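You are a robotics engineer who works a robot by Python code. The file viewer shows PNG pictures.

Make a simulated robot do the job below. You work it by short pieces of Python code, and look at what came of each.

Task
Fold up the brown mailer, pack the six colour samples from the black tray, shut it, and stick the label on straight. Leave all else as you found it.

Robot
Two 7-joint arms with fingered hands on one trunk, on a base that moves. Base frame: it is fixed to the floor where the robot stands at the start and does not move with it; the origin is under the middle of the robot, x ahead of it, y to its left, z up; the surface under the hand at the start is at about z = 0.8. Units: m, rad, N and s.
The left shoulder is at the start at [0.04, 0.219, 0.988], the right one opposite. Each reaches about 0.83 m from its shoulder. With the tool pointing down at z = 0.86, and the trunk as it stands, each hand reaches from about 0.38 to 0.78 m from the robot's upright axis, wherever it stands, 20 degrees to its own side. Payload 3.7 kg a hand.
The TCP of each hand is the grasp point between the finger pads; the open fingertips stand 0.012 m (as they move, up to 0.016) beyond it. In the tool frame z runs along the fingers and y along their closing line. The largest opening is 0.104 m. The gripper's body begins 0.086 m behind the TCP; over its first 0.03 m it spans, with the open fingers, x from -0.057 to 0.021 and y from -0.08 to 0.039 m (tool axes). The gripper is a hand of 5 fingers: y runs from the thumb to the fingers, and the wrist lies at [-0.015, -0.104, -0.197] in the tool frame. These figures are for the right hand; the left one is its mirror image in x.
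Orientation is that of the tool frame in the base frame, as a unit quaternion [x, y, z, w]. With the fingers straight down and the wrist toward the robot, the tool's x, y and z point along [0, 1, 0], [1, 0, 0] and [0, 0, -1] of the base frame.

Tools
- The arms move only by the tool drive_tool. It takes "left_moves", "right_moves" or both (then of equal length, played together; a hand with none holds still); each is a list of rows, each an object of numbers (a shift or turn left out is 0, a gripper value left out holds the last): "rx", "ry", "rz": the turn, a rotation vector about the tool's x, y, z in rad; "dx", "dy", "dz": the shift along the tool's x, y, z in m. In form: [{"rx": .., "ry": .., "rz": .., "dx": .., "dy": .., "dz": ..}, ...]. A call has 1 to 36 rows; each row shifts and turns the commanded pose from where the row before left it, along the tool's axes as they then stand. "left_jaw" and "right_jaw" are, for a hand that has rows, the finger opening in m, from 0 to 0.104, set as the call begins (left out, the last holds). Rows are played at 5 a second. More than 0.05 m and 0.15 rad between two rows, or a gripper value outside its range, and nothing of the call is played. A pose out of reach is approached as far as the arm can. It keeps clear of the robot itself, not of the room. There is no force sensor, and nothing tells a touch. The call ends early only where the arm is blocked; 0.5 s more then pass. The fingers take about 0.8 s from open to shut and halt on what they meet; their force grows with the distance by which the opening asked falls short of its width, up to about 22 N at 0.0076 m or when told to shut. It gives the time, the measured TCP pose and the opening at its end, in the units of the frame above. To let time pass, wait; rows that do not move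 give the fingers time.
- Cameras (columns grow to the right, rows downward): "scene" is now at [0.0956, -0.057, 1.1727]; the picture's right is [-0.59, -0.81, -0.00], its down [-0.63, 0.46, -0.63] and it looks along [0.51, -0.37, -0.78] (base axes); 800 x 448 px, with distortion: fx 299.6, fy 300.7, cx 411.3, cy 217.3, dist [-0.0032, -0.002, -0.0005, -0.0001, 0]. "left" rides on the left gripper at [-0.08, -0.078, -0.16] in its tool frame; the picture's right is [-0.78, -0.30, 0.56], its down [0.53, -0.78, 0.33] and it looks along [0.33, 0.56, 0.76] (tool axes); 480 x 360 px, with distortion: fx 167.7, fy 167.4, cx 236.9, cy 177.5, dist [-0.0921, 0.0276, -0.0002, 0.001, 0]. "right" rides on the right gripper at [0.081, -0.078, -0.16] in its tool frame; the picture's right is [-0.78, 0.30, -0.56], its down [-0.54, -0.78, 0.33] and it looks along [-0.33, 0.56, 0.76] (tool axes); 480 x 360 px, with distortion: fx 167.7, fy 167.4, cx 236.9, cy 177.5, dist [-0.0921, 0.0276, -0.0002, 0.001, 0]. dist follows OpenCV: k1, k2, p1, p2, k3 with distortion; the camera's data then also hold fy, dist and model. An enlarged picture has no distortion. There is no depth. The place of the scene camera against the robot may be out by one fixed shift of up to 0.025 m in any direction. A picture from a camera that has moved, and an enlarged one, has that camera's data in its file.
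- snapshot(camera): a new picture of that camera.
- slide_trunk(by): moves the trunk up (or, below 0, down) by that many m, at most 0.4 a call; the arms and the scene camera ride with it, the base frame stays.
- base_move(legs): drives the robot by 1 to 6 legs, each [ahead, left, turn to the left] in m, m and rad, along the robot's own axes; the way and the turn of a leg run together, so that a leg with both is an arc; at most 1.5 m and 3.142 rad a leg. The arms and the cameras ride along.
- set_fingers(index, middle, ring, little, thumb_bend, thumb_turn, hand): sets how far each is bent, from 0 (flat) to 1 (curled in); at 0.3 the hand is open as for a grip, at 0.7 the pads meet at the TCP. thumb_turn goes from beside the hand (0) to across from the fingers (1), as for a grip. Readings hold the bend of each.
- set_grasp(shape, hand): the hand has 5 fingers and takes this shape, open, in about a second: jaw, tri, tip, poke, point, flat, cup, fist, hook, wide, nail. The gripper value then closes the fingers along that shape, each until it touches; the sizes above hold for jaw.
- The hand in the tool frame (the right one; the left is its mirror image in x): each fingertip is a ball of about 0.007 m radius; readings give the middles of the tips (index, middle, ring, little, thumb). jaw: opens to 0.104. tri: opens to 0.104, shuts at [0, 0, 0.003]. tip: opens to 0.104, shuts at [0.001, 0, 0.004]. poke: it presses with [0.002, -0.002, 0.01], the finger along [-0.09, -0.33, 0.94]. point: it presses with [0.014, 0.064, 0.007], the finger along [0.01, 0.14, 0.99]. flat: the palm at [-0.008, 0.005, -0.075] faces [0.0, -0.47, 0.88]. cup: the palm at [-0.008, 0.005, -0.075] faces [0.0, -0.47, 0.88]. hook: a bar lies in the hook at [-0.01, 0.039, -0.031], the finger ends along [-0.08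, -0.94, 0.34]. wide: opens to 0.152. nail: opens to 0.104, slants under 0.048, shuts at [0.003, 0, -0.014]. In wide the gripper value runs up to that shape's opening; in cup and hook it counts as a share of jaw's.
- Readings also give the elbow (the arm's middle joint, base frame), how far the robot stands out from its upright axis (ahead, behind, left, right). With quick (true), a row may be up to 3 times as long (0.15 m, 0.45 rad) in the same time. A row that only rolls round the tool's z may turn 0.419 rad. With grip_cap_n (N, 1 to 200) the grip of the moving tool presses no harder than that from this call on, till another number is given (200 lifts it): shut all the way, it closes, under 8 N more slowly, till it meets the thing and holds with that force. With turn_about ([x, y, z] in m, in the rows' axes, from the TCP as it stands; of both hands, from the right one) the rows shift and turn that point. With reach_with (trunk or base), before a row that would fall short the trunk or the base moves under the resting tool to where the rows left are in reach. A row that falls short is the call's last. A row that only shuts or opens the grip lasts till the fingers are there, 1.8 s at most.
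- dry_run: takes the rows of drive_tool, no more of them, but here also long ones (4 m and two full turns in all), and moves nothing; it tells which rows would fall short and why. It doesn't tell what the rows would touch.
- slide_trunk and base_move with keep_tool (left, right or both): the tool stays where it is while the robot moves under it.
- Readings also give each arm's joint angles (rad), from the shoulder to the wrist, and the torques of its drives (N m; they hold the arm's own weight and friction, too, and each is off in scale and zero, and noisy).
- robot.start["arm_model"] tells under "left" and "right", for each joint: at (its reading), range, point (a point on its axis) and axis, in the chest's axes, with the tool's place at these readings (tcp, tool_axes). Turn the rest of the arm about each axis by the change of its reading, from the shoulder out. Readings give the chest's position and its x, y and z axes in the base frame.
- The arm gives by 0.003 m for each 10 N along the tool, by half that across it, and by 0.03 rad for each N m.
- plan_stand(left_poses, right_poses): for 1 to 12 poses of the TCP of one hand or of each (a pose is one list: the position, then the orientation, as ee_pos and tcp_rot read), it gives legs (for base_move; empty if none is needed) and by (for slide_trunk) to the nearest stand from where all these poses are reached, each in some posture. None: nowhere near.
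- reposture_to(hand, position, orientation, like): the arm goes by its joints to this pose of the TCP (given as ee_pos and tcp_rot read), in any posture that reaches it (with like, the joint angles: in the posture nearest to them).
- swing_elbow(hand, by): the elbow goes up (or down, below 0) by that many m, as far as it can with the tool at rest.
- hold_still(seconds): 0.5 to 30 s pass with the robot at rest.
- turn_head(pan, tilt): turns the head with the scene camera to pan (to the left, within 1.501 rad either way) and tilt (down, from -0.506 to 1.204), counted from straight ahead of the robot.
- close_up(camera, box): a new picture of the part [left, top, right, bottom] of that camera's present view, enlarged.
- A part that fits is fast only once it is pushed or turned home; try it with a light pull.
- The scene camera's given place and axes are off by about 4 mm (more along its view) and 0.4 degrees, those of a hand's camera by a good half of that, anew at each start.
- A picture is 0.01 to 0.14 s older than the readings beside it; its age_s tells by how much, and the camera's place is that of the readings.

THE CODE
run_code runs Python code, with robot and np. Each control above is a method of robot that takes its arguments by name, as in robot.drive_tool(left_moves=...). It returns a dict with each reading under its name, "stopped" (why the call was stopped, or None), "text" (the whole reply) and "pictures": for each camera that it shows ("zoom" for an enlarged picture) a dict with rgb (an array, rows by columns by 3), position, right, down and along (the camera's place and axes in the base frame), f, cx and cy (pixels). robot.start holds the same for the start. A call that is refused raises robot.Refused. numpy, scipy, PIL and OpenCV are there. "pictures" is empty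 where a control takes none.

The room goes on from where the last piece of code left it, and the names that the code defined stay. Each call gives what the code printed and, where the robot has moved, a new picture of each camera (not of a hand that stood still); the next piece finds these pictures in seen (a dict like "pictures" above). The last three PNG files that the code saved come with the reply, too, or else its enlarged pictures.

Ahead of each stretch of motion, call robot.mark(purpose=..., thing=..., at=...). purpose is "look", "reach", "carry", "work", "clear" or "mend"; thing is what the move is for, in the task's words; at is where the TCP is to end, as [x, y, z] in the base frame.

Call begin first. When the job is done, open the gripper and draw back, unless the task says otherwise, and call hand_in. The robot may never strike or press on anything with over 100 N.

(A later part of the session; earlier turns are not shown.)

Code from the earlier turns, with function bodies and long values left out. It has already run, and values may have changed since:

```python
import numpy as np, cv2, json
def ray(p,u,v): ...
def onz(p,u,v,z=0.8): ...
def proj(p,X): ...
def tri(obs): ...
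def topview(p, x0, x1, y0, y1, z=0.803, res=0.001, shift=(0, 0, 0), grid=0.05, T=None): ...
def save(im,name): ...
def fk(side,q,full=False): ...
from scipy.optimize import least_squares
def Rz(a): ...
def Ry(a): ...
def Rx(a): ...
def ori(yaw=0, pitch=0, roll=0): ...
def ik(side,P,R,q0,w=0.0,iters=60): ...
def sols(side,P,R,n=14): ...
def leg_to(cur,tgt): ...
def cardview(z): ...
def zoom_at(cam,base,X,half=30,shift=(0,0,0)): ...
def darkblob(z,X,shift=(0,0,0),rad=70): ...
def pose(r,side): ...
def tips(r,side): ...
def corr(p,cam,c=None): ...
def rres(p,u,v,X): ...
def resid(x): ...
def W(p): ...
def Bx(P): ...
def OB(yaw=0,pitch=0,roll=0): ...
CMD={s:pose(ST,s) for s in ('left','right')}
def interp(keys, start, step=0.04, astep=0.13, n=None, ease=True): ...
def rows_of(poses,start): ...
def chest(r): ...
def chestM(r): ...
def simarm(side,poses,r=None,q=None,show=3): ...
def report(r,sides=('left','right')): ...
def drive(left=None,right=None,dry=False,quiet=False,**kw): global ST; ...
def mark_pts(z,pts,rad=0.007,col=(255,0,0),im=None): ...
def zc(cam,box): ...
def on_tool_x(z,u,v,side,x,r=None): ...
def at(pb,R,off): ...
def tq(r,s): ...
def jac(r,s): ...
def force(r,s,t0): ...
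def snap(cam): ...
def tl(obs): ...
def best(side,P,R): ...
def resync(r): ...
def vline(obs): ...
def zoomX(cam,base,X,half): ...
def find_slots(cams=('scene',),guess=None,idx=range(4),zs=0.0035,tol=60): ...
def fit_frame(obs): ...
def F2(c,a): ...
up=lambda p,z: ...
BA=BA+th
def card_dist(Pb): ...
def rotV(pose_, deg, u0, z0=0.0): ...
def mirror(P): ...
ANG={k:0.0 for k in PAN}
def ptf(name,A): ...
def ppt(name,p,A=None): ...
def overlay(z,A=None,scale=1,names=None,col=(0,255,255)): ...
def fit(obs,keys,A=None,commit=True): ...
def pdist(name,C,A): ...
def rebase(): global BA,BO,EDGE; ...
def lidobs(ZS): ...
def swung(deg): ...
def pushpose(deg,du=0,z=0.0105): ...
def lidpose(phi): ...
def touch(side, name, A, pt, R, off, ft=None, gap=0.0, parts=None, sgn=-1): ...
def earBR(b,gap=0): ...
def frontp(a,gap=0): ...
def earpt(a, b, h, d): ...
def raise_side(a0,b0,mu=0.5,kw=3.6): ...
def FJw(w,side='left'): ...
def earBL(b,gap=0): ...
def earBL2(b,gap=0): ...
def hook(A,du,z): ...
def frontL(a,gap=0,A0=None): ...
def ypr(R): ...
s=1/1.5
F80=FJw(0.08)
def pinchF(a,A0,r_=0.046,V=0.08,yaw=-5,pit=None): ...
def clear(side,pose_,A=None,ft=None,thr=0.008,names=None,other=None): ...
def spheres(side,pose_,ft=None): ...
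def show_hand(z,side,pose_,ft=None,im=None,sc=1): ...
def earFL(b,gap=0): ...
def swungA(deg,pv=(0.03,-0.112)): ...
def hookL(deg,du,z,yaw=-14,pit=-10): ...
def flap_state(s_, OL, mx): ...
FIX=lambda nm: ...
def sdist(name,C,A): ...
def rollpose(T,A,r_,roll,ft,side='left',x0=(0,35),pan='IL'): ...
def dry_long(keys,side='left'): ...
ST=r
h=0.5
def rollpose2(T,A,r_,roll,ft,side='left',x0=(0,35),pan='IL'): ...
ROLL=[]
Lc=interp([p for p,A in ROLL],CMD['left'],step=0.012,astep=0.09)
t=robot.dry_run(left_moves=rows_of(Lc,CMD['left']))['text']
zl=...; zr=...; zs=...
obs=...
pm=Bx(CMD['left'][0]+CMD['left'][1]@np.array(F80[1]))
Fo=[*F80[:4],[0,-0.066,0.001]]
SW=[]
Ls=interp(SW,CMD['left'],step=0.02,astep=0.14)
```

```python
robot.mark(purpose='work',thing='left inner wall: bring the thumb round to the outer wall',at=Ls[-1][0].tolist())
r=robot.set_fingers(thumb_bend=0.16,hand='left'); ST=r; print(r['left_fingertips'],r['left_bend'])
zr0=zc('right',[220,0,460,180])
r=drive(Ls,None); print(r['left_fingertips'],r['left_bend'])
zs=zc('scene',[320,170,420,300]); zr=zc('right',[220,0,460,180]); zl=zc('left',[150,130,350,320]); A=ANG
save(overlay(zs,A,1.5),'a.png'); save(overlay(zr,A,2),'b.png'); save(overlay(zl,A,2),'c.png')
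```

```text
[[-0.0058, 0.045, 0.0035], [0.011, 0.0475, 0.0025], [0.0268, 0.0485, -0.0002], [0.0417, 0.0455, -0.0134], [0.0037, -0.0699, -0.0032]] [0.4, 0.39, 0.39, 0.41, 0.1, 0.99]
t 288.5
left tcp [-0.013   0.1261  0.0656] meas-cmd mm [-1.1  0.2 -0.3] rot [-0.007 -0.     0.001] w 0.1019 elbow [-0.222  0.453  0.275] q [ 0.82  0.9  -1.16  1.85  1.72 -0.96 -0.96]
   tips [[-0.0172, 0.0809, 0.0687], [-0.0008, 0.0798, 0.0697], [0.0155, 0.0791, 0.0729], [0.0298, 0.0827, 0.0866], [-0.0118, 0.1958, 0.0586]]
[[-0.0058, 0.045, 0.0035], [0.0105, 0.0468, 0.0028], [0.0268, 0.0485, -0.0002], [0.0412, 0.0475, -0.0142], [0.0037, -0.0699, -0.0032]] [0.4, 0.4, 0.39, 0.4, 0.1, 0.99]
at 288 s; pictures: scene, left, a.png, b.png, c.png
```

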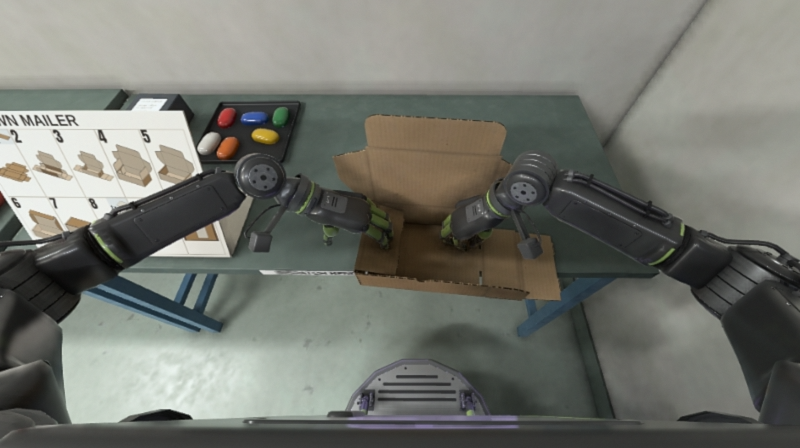

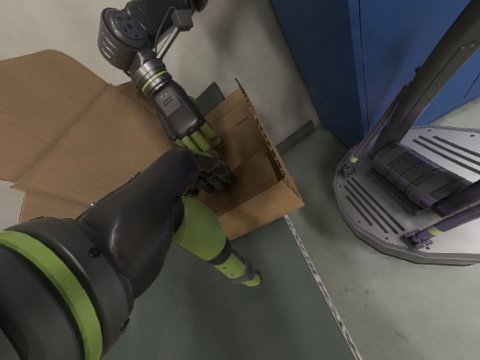

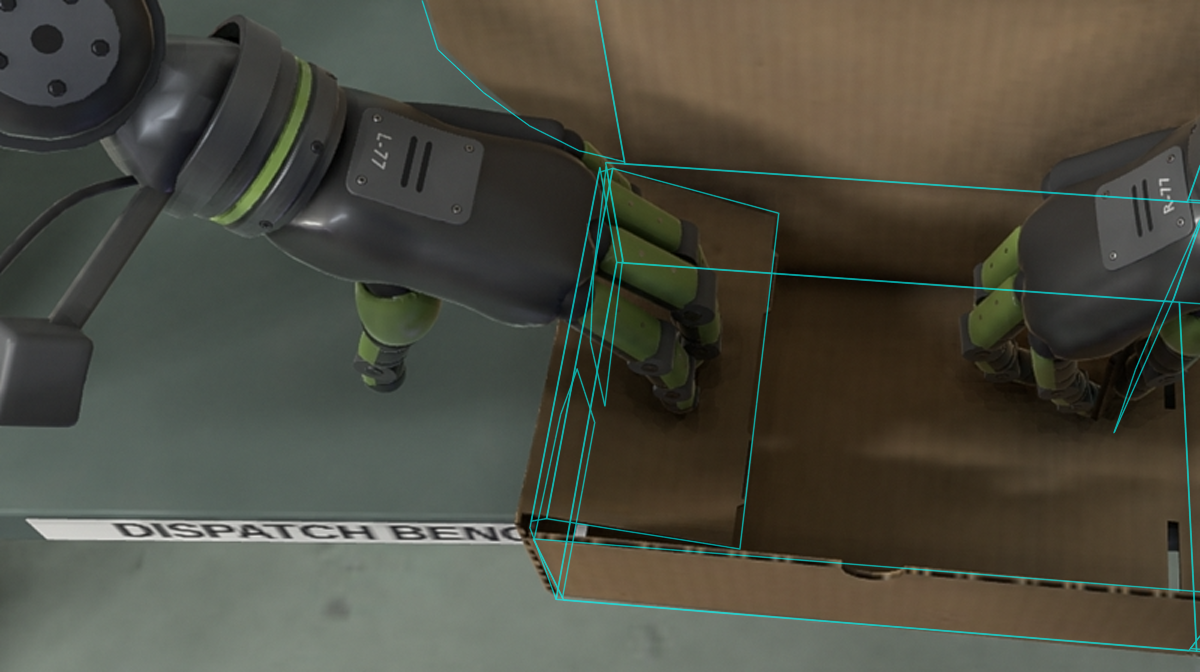

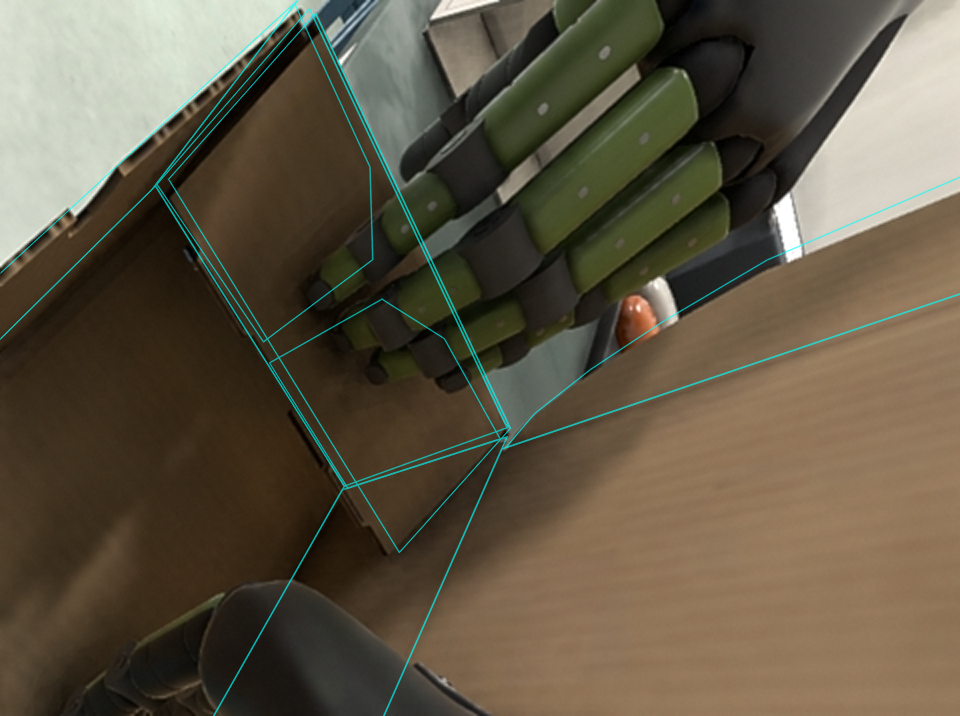

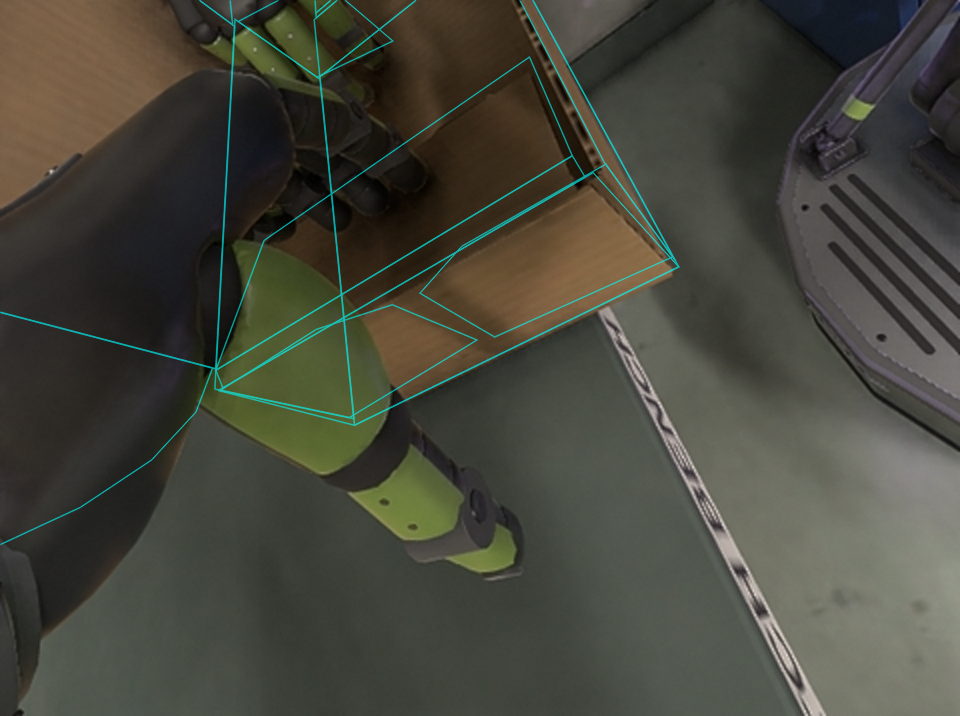

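```python
tg=at((-0.010,0.1255,0.040),OB(-90,3,0),(0,0,0))
robot.mark(purpose='work',thing='left inner wall: roll it down against the ears',at=tg[0].tolist())
r=robot.set_fingers(thumb_bend=0.69,hand='left'); ST=r; print(r['left_fingertips'],r['left_bend']); report(r,('left',))
if Bx(tips(r,'left'))[4][1]<0.143:
    r=drive(interp([tg],CMD['left'],n=4),None); print(r['left_fingertips'],r['left_bend'])
zs=zc('scene',[320,170,420,300]); zr=zc('right',[220,0,460,180]); A=dict(ANG,OL=90,TL=74,IL=68)
save(overlay(zs,A,1.5),'a.png'); save(overlay(zr,A,2),'b.png')
```

```text
[[-0.0058, 0.045, 0.0035], [0.0105, 0.0468, 0.0028], [0.0268, 0.0485, -0.0002], [0.0412, 0.0475, -0.0142], [-0.0044, -0.0129, 0.004]] [0.4, 0.4, 0.39, 0.4, 0.69, 0.99]
left tcp [-0.0132  0.1262  0.0656] meas-cmd mm [-1.3  0.2 -0.3] rot [-0.007 -0.002  0.003] w 0.0443 elbow [-0.222  0.453  0.275] q [ 0.82  0.9  -1.16  1.86  1.71 -0.96 -0.96]
   tips [[-0.0173, 0.0809, 0.0687], [-0.0009, 0.0799, 0.0697], [0.0154, 0.0792, 0.0729], [0.0296, 0.0828, 0.0867], [-0.018, 0.1382, 0.0598]]
t 290.9
left tcp [-0.0123  0.1298  0.04  ] meas-cmd mm [-2.3  4.3 -0. ] rot [ 0.    -0.003 -0.002] w 0.0366 elbow [-0.208  0.444  0.27 ] q [ 0.84  0.85 -1.21  1.81  1.62 -1.   -0.95]
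   tips [[-0.0184, 0.0827, 0.039], [-0.0019, 0.0829, 0.0397], [0.0144, 0.0813, 0.0428], [0.0287, 0.083, 0.0568], [-0.0142, 0.1344, 0.0398]]
[[-0.006, 0.047, 0.0034], [0.0105, 0.0468, 0.0028], [0.0268, 0.0485, -0.0002], [0.0412, 0.0475, -0.0142], [-0.0019, -0.0046, 0.0]] [0.39, 0.39, 0.39, 0.4, 0.68, 1.0]
at 291 s; pictures: scene, left, a.png, b.png
```

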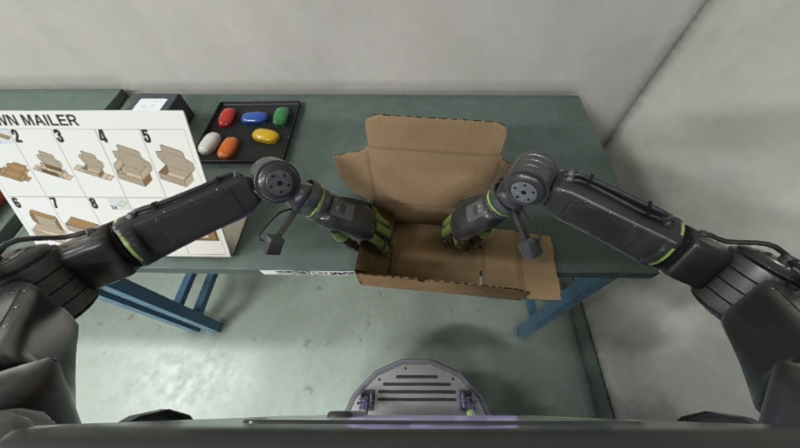

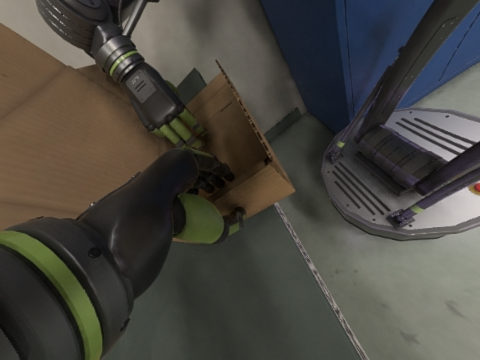

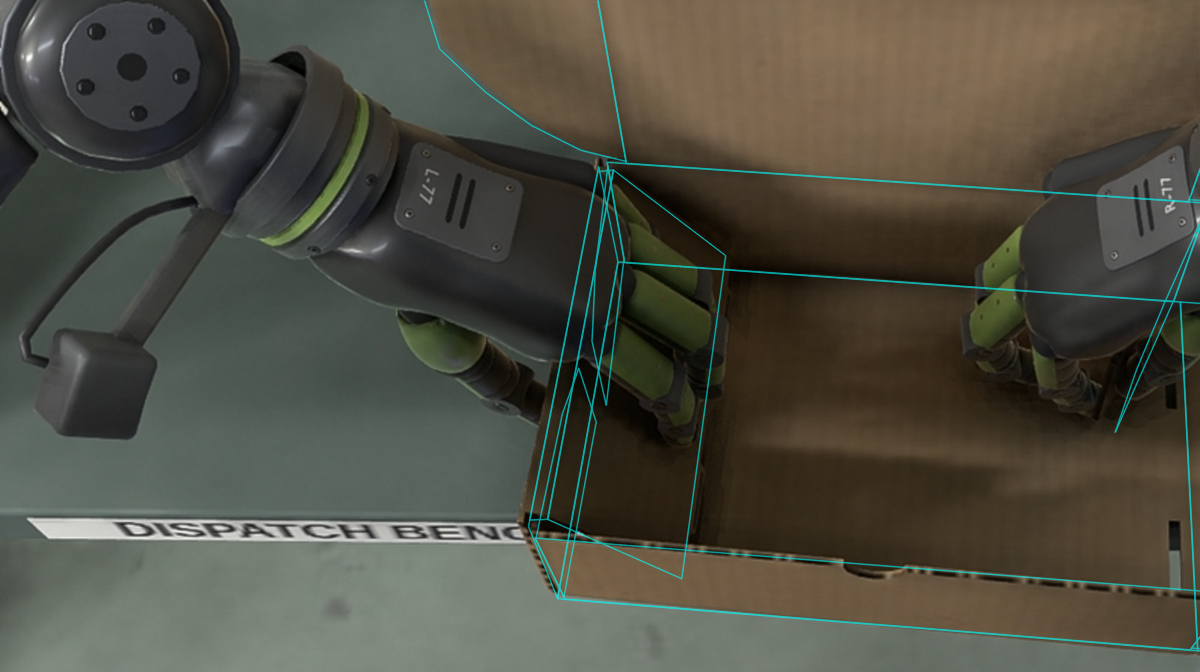

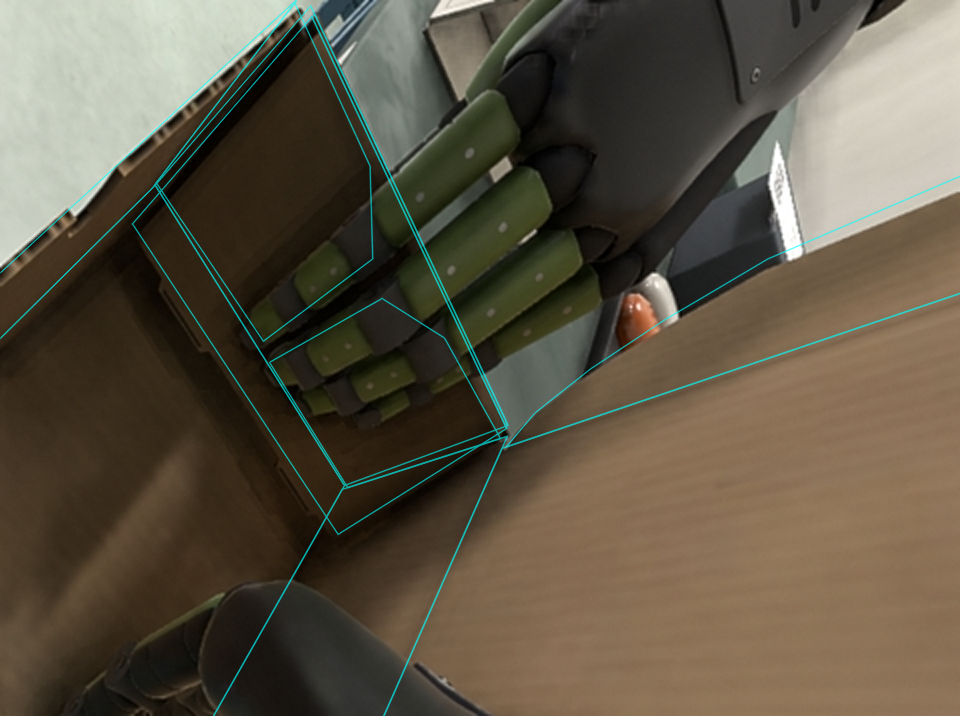

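```python
tg=at((-0.009,0.124,0.035),OB(-90,2,0),(0,0,0))
robot.mark(purpose='work',thing='left inner wall: press it out against the ears',at=tg[0].tolist())
r=drive(interp([tg],CMD['left'],n=3)+[tg]*3,None,left_jaw=0.0); print(r['left_fingertips'],r['left_bend'])
zs=zc('scene',[320,170,420,300]); zr=zc('right',[220,20,360,140]); A=dict(ANG,OL=90,TL=90,IL=90)
save(overlay(zs,A,1.5),'a.png'); save(overlay(zr,A,2),'b.png')
def bright(im,g=0.6,sc=2): return cv2.resize((255*(im/255.)**g).astype(np.uint8),None,fx=sc,fy=sc,interpolation=cv2.INTER_CUBIC)
save(bright(zr['rgb']),'c.png')
```

```text
t 292.2
left tcp [-0.0108  0.1313  0.0348] meas-cmd mm [-1.8  7.3 -0.2] rot [-0.001 -0.002 -0.002] w 0.0341 elbow [-0.208  0.441  0.27 ] q [ 0.84  0.84 -1.22  1.8   1.6  -1.01 -0.94]
   tips [[-0.0173, 0.0979, 0.0322], [0.0006, 0.0982, 0.0336], [0.0167, 0.097, 0.0368], [0.0311, 0.0951, 0.0487], [-0.0128, 0.1323, 0.0356]]
[[-0.0065, 0.0333, 0.0038], [0.0114, 0.0331, 0.0024], [0.0275, 0.0343, -0.0007], [0.042, 0.0366, -0.0125], [-0.002, -0.0009, -0.0008]] [0.5, 0.49, 0.49, 0.49, 0.74, 1.0]
at 292 s; pictures: scene, left, a.png, b.png, c.png
```

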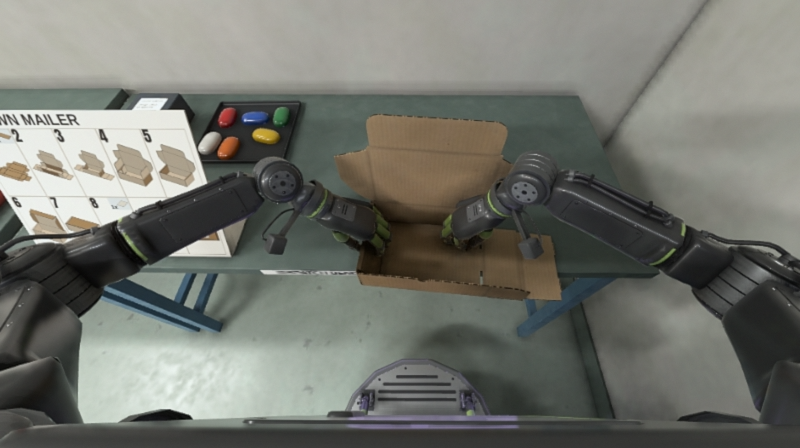

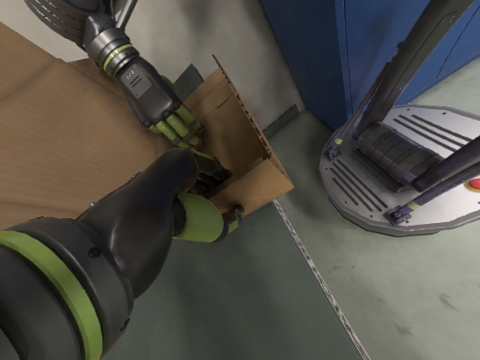

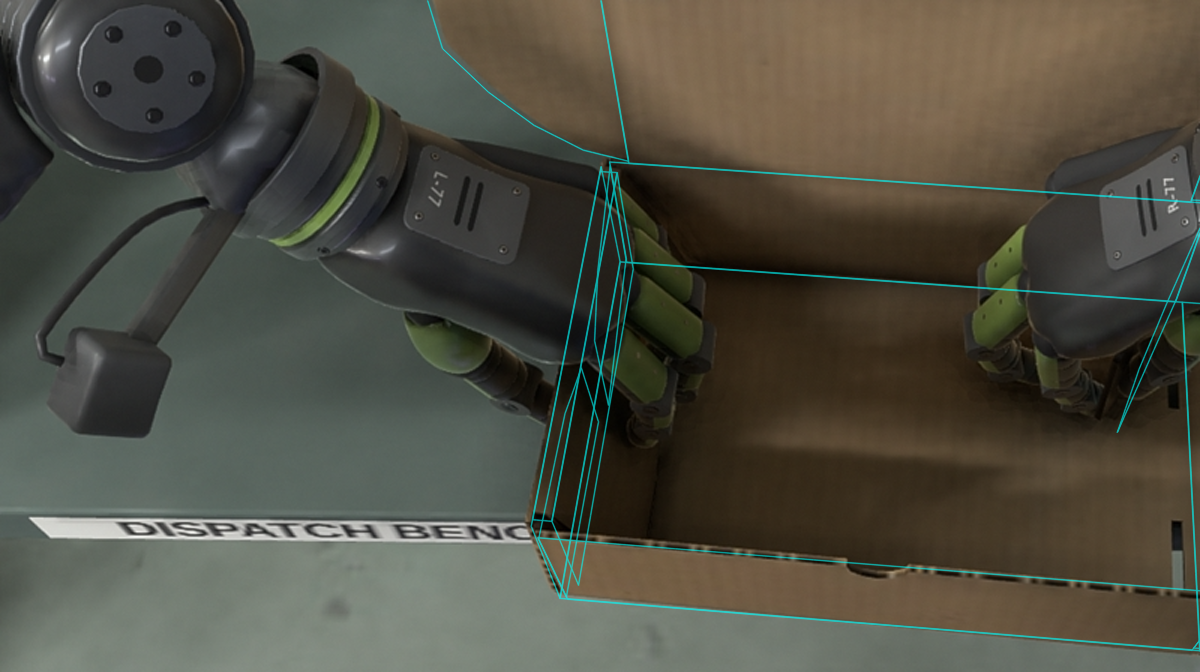

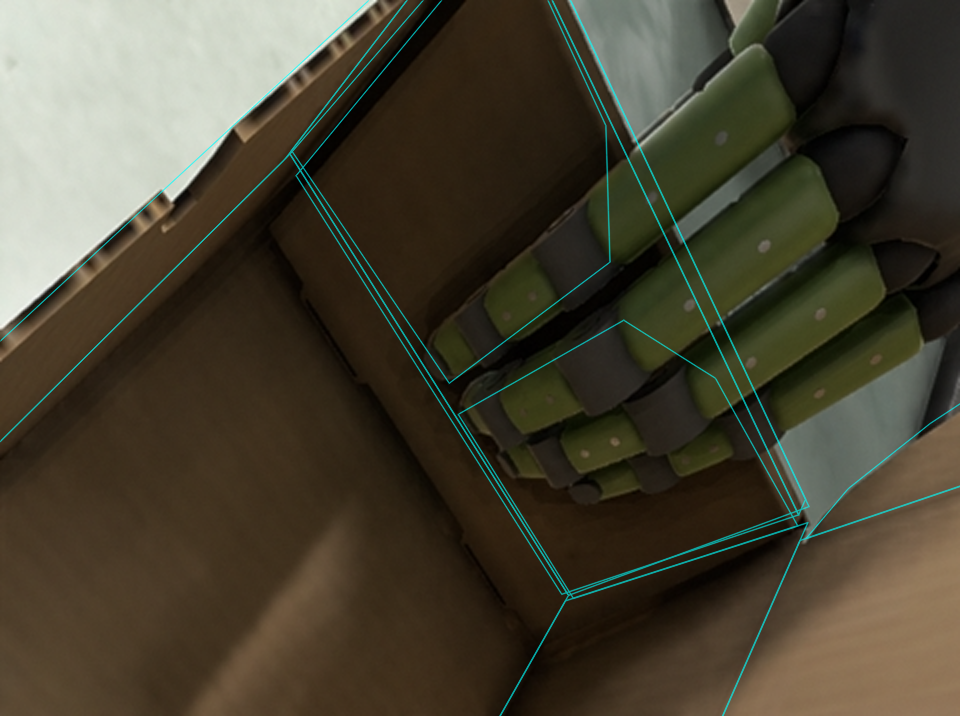

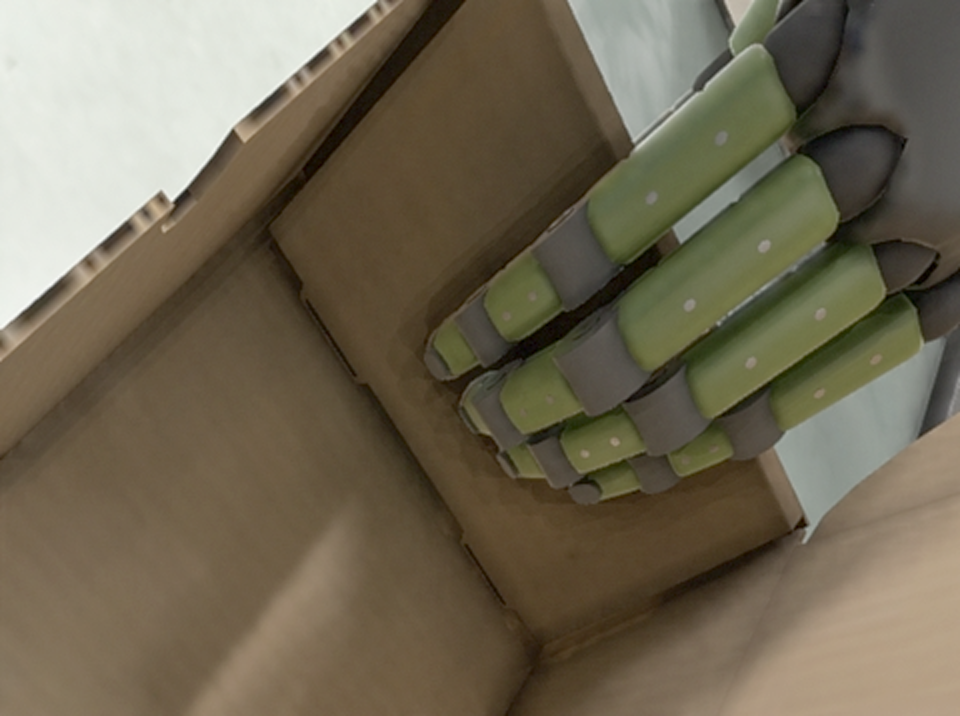

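```python
print(r['left_joint torques'],r['left_joint angles'],r['left_shape'])
c,Ac=chestM(r); p,R=fk('left',np.array(r['left_joint angles'])); print('fk tcp',Bx(c+Ac@p),'meas',Bx(r['left_ee_pos']),'cmd',Bx(CMD['left'][0]))
r=robot.hold_still(seconds=0.5); ST=r; report(r); print(r['left_joint torques'],r['left_bend'],r['left_fingertips'])
zr=zc('right',[240,40,320,140]); save(bright(zr['rgb']),'c.png')
zl=zc('left',[190,140,310,230]); save(show_hand(zl,'left',pose(ST,'left'),None,overlay(zl,dict(ANG,OL=90,TL=82,IL=80),2),2),'b.png')
```

```text
[10.1, -1.23, 4.34, 5.55, 1.38, 1.96, 0.07] [0.841, 0.838, -1.215, 1.796, 1.6, -1.011, -0.939] jaw
fk tcp [-0.0121  0.1331  0.0358] meas [-0.0108  0.1313  0.0348] cmd [-0.009  0.124  0.035]
left tcp [-0.0108  0.1312  0.0349] meas-cmd mm [-1.8  7.2 -0.1] rot [-0.001 -0.002 -0.002] w 0.0341 elbow [-0.208  0.441  0.27 ] q [ 0.84  0.84 -1.22  1.8   1.6  -1.01 -0.94]
   tips [[-0.0173, 0.0978, 0.0323], [0.0006, 0.0981, 0.0337], [0.0167, 0.0969, 0.0369], [0.0312, 0.095, 0.0488], [-0.0128, 0.1322, 0.0357]]
right tcp [ 0.0301 -0.1057  0.0265] meas-cmd mm [3.2 6.  9.5] rot [ 0.024 -0.01   0.007] w 0.0058 elbow [-0.13  -0.402  0.239] q [ 0.78  0.68 -1.1   1.86  1.09 -1.29 -0.63]
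   tips [[0.0234, -0.0841, 0.0122], [0.036, -0.0595, 0.0109], [0.0526, -0.046, 0.0114], [0.0621, -0.1056, 0.0584], [0.0258, -0.0988, 0.0259]]
[9.72, -1.51, 4.21, 5.31, 1.42, 2.04, 0.09] [0.5, 0.49, 0.49, 0.49, 0.74, 1.0] [[-0.0065, 0.0333, 0.0038], [0.0114, 0.0331, 0.0024], [0.0275, 0.0343, -0.0007], [0.042, 0.0366, -0.0125], [-0.002, -0.0009, -0.0008]]
at 293 s; pictures: scene, c.png, b.png
```

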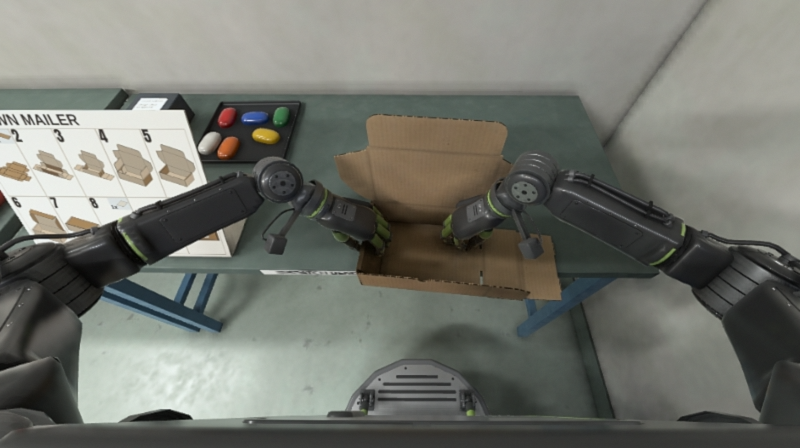

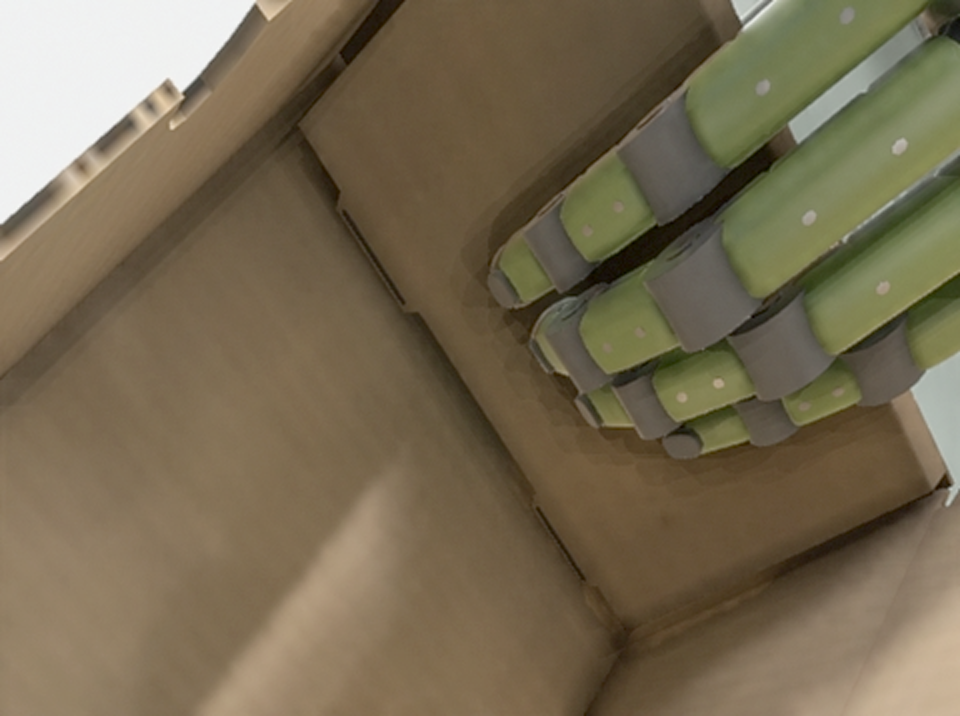

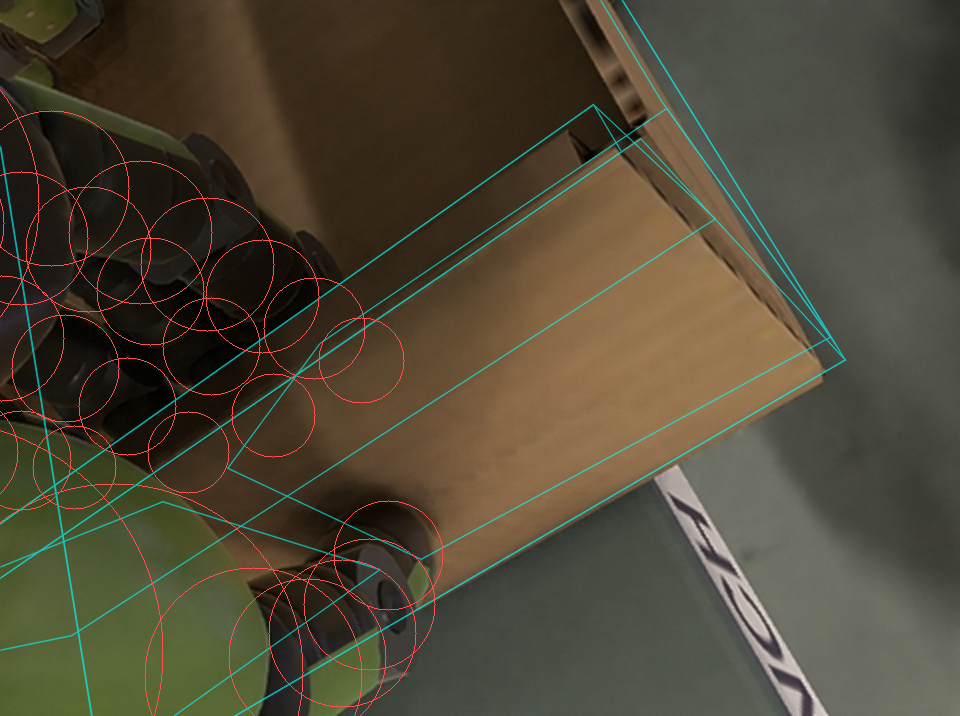

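```python
zs=zc('scene',[345,235,405,295]); save(bright(zs['rgb'],0.6,1.5),'a.png')
zr2=zc('right',[250,10,340,110]); save(bright(zr2['rgb']),'b.png'); print(zs['rgb'].shape,zr2['rgb'].shape)
```

```text
(448, 800, 3) (358, 480, 3)
at 293 s; pictures: a.png, b.png
```

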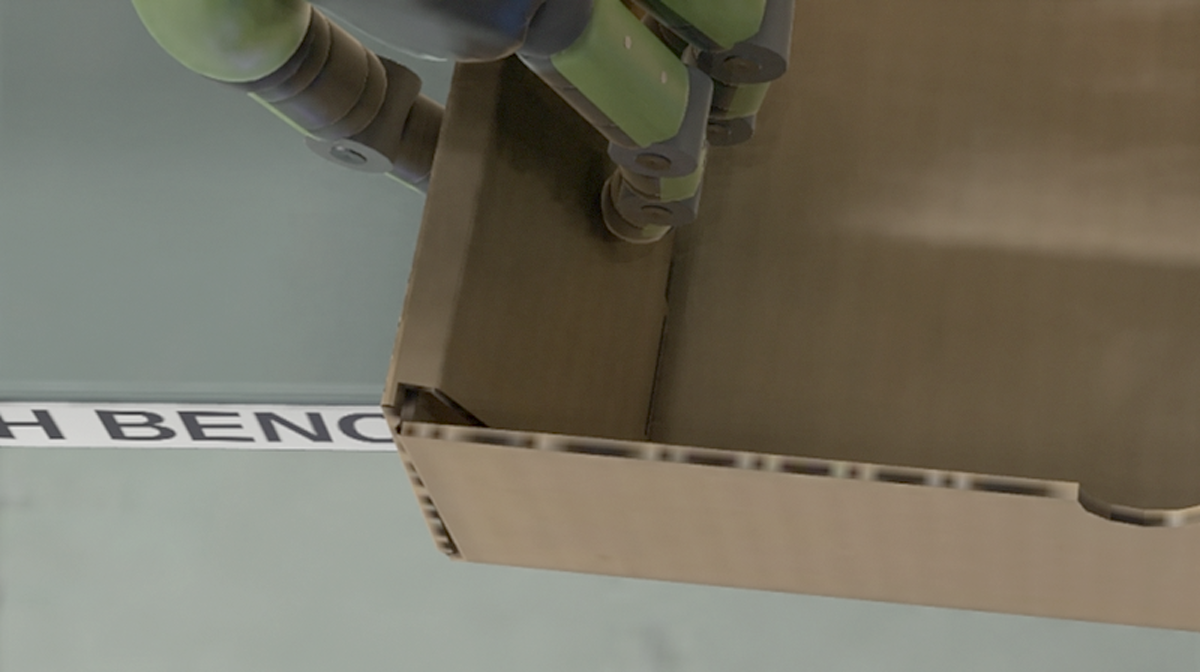

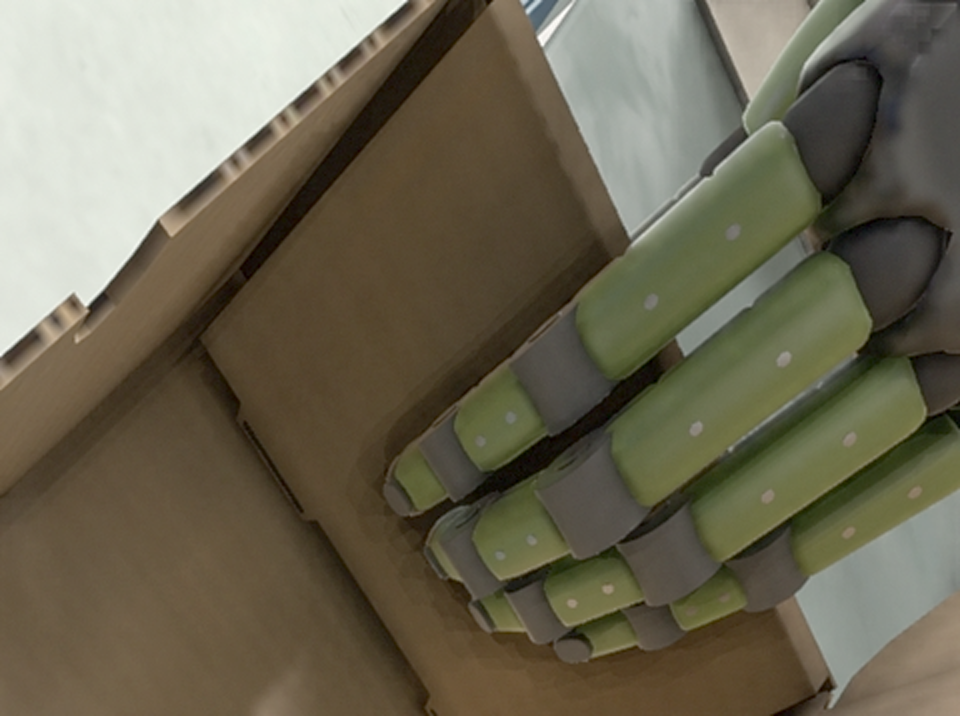

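```python
def T2(*o):
    X=tri([(z,u*k,v*k) for z,u,v,k in o]); X=X[0] if isinstance(X,tuple) else X
    return Bx(X).round(4),[round(float(np.linalg.norm(rres(z,u*k,v*k,X)))*1000,1) for z,u,v,k in o]
try:
    print('tab far end, tip',T2((zs,667,318,s),(zr2,305,519,h)))
    print('tab far end, root',T2((zs,665,300,s),(zr2,318,521,h)))
    print('strip near inner',T2((zs,438,390,s),(zr2,490,3,h),(zl,569,130,h)))
    print('OL near top',T2((zs,385,405,s),(zl,620,165,h)))
    print('OL near bottom',T2((zs,447,556,s),(zl,822,381,h)))
except Exception as e: print(e)
for zz in (0.0,0.003,0.006): print(zz,Bx(onz(zr2,305*h,519*h,0.8+zz)),Bx(onz(zs,667*s,318*s,0.8+zz)))
```

```text
tab far end, tip (array([-0.026 ,  0.0942,  0.0037]), [1.4, 1.4])
tab far end, root (array([-0.0236,  0.0947,  0.0061]), [1.2, 1.2])
strip near inner (array([-0.0729,  0.1191,  0.0745]), [1.3, 0.7, 0.8])
OL near top (array([-0.0767,  0.1276,  0.0754]), [1.1, 1.1])
OL near bottom (array([-0.0757,  0.1276,  0.0016]), [1.2, 1.2])
0.0 [-0.0238  0.1     0.    ] [-0.0259  0.0945 -0.    ]
0.003 [-0.0245  0.0962  0.003 ] [-0.0272  0.094   0.003 ]
0.006 [-0.0251  0.0923  0.006 ] [-0.0285  0.0936  0.006 ]
at 293 s; pictures: none, as the robot has not moved
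```

```python
LTc=np.array(ST['left_fingertips'][4]); th=Bx(CMD['left'][0]+CMD['left'][1]@LTc); print(th)
tg=at(th+np.array([0,0.004,0.002]),OB(-90,17,0),LTc)
robot.mark(purpose='work',thing='left inner wall: ease the tabs over the base to the slots',at=tg[0].tolist())
r=drive(interp([tg],CMD['left'],n=5),None); print(r['left_fingertips'],r['left_bend'],r['left_joint torques'])
zs=zc('scene',[345,235,405,295]); save(bright(zs['rgb'],0.6,1.5),'a.png')
zr2=zc('right',[240,10,360,130]); save(bright(zr2['rgb']),'b.png')
```

```text
[-0.011   0.1249  0.0358]
t 294.2
left tcp [-0.0104  0.1327  0.0348] meas-cmd mm [-1.4  4.9 -2.5] rot [ 0.008 -0.001  0.   ] w 0.0304 elbow [-0.235  0.446  0.253] q [ 0.69  0.88 -1.08  1.7   1.92 -0.96 -1.29]
   tips [[-0.0169, 0.1011, 0.0402], [0.0005, 0.1001, 0.0419], [0.017, 0.1003, 0.0449], [0.0315, 0.1041, 0.0573], [-0.0127, 0.1324, 0.0356]]
[[-0.0065, 0.0319, 0.0038], [0.0109, 0.0333, 0.0025], [0.0274, 0.034, -0.0004], [0.042, 0.0338, -0.0134], [-0.0023, 0.0006, -0.0007]] [0.51, 0.5, 0.5, 0.51, 0.74, 1.0] [10.98, 1.85, 5.44, 6.28, 1.83, 0.86, 0.11]
at 294 s; pictures: scene, left, a.png, b.png
```

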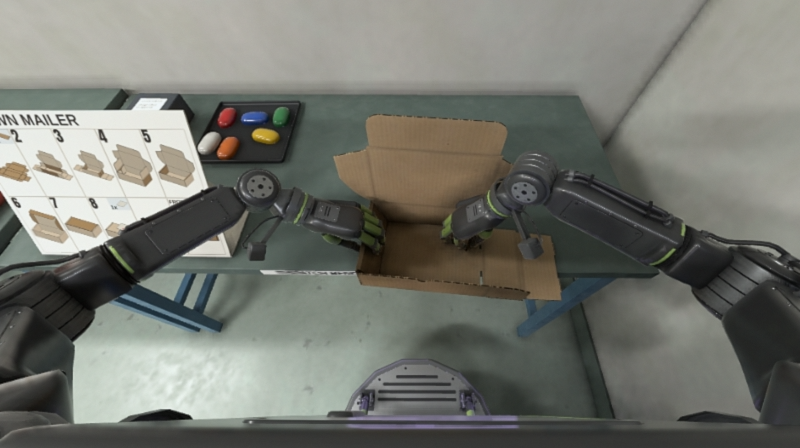

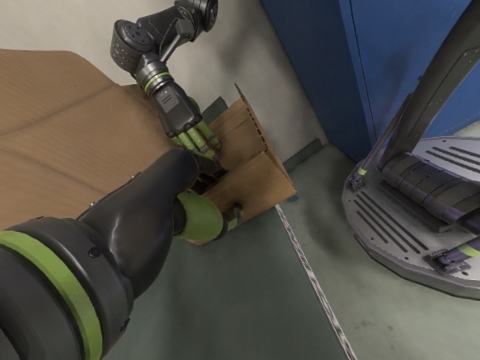

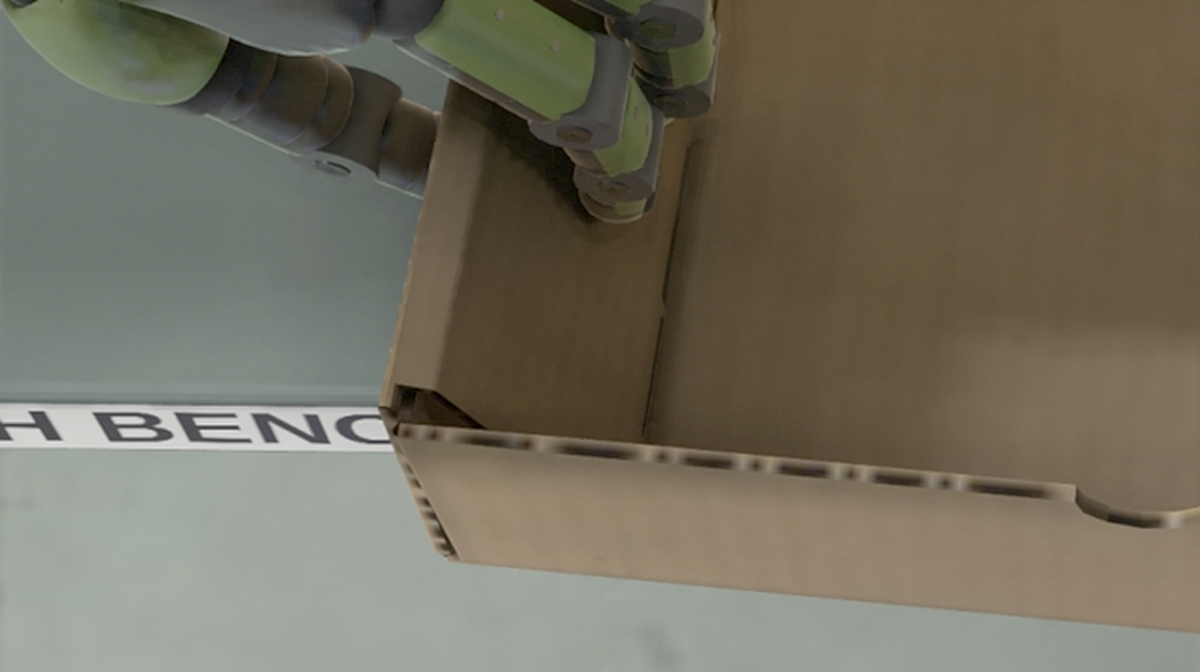

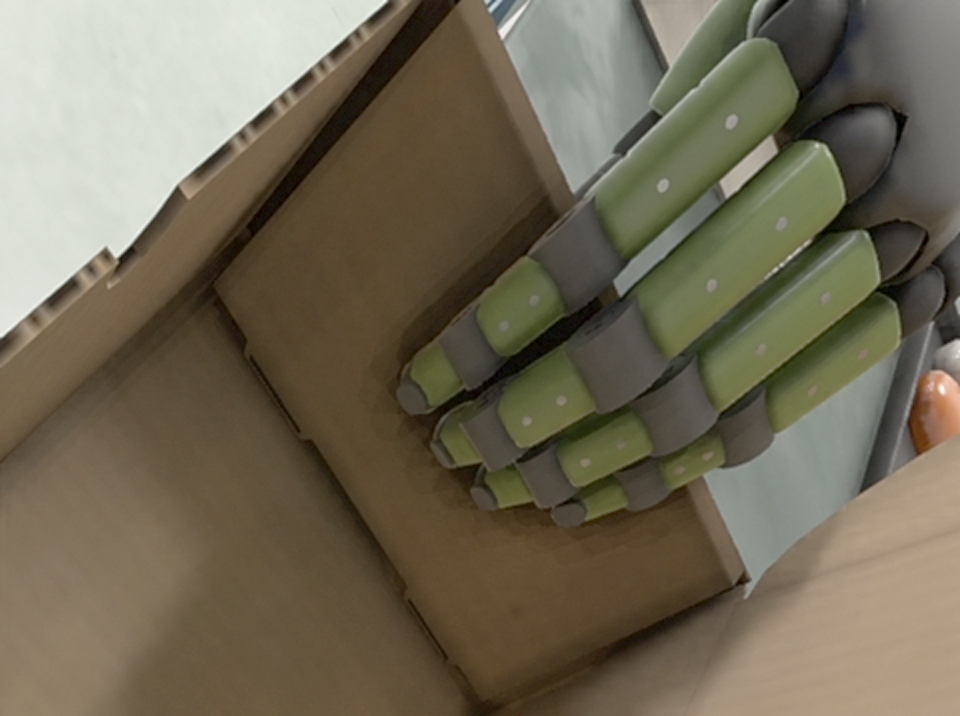

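```python
t0=np.array(ST['left_joint torques'])
tg=(CMD['left'][0]+Rz(BA)@np.array([0,0.013,0.001]),CMD['left'][1])
robot.mark(purpose='work',thing='left inner wall: press it out against the ears',at=tg[0].tolist())
r=drive(interp([tg],CMD['left'],n=4),None); print(r['left_fingertips'],r['left_bend'],r['left_joint torques']); print('dF',force(r,'left',t0)@Rz(BA)); report(r,('right',))
zs=zc('scene',[345,235,405,295]); save(bright(zs['rgb'],0.6,1.5),'a.png')
zr2=zc('right',[240,10,360,130]); save(bright(zr2['rgb']),'b.png')
```

```text
t 295.5
left tcp [-0.0119  0.1366  0.036 ] meas-cmd mm [-2.9 -4.2 -2.3] rot [ 0.    -0.003 -0.008] w 0.028 elbow [-0.239  0.447  0.252] q [ 0.68  0.89 -1.06  1.68  1.94 -0.98 -1.33]
   tips [[-0.0186, 0.1038, 0.0419], [-0.0014, 0.1028, 0.0418], [0.0158, 0.1042, 0.0451], [0.0305, 0.1068, 0.0576], [-0.0136, 0.133, 0.0385]]
[[-0.0064, 0.0332, 0.0039], [0.0108, 0.0339, 0.0043], [0.028, 0.0334, 0.0008], [0.0427, 0.0345, -0.0119], [-0.0016, 0.0042, -0.0013]] [0.5, 0.49, 0.49, 0.51, 0.79, 1.0] [10.94, 11.4, 6.64, 3.17, 0.5, -0.61, 0.18]
dF [-10.0147  18.171    6.2   ]
right tcp [ 0.03   -0.1053  0.0265] meas-cmd mm [3.2 6.4 9.5] rot [ 0.024 -0.009  0.015] w 0.0058 elbow [-0.126 -0.402  0.235] q [ 0.78  0.68 -1.11  1.86  1.08 -1.3  -0.62]
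   tips [[0.0231, -0.0838, 0.0122], [0.0365, -0.059, 0.0104], [0.0521, -0.0454, 0.0114], [0.0612, -0.1045, 0.0585], [0.0256, -0.0985, 0.0259]]
at 295 s; pictures: scene, left, a.png, b.png
```

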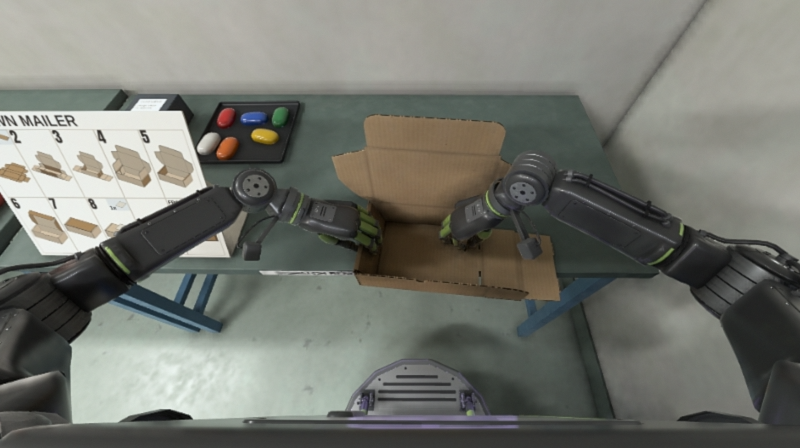

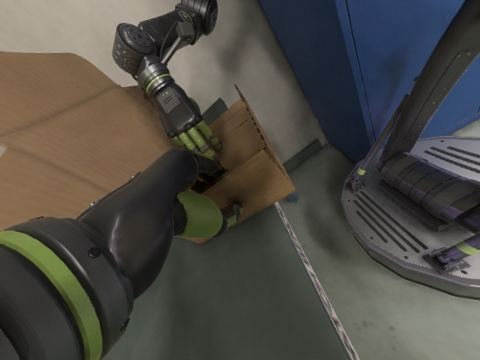

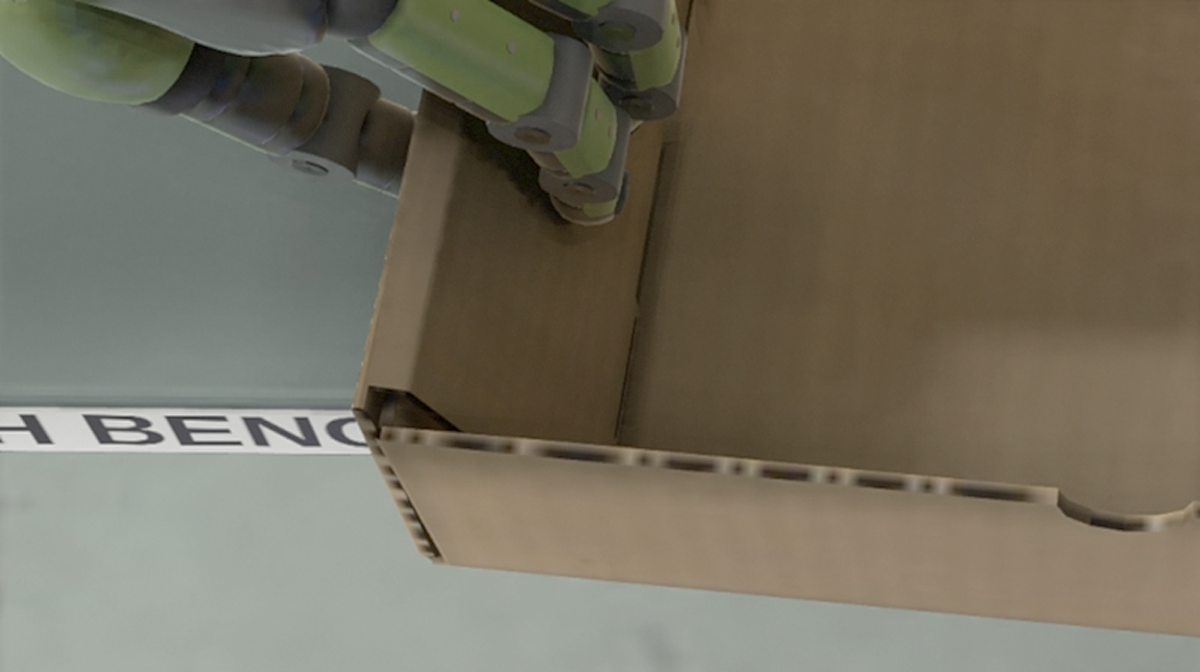

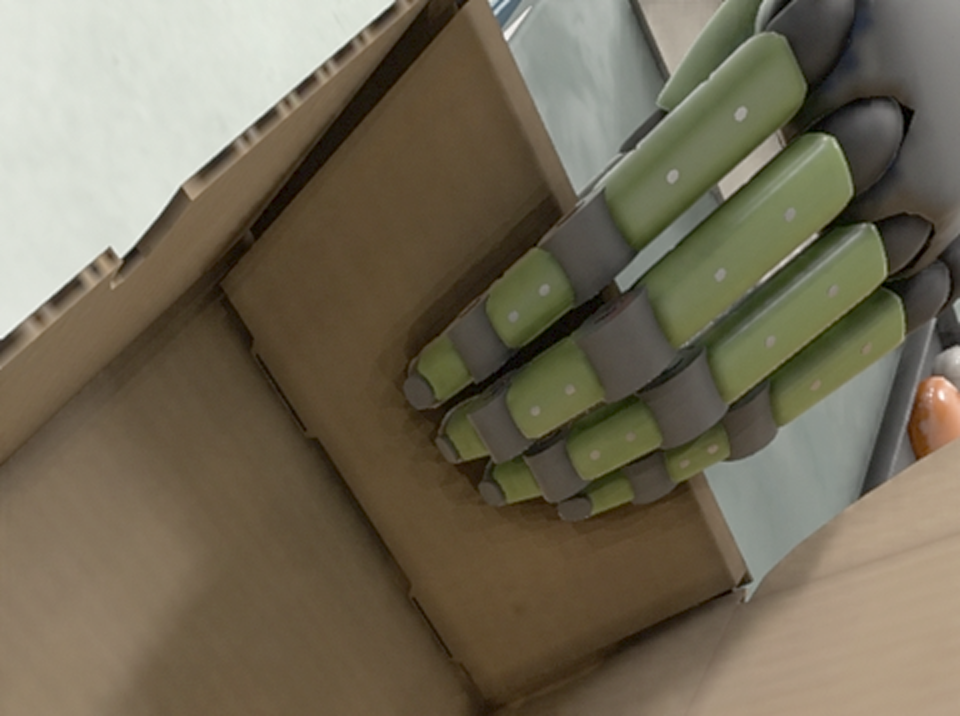

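```python
za=zc('right',[250,35,300,80]); zb=zc('right',[280,75,345,135]); zl=zc('left',[235,135,300,200])
def enh(im,sc=2):
    f=im.astype(np.float32); lo,hi=np.percentile(f,1),np.percentile(f,85); f=np.clip((f-lo)/(hi-lo+1e-6),0,1)**0.8
    return cv2.resize((f*255).astype(np.uint8),None,fx=sc,fy=sc,interpolation=cv2.INTER_CUBIC)
save(enh(za['rgb']),'a.png'); save(enh(zb['rgb']),'b.png'); save(enh(zl['rgb']),'c.png')
for zz in (0.003,0.006): print(zz,'near corner',Bx(onz(zr2,222*h,287*h,0.8+zz)),'far corner',Bx(onz(zr2,486*h,700*h,0.8+zz)),'tab',Bx(onz(zr2,305*h,436*h,0.8+zz)))
```

```text
0.003 near corner [-0.068   0.1031  0.003 ] far corner [0.0789 0.1001 0.003 ] tab [-0.0247  0.0978  0.003 ]
0.006 near corner [-0.068   0.0991  0.006 ] far corner [0.0766 0.0961 0.006 ] tab [-0.0253  0.0939  0.006 ]
at 295 s; pictures: a.png, b.png, c.png
```

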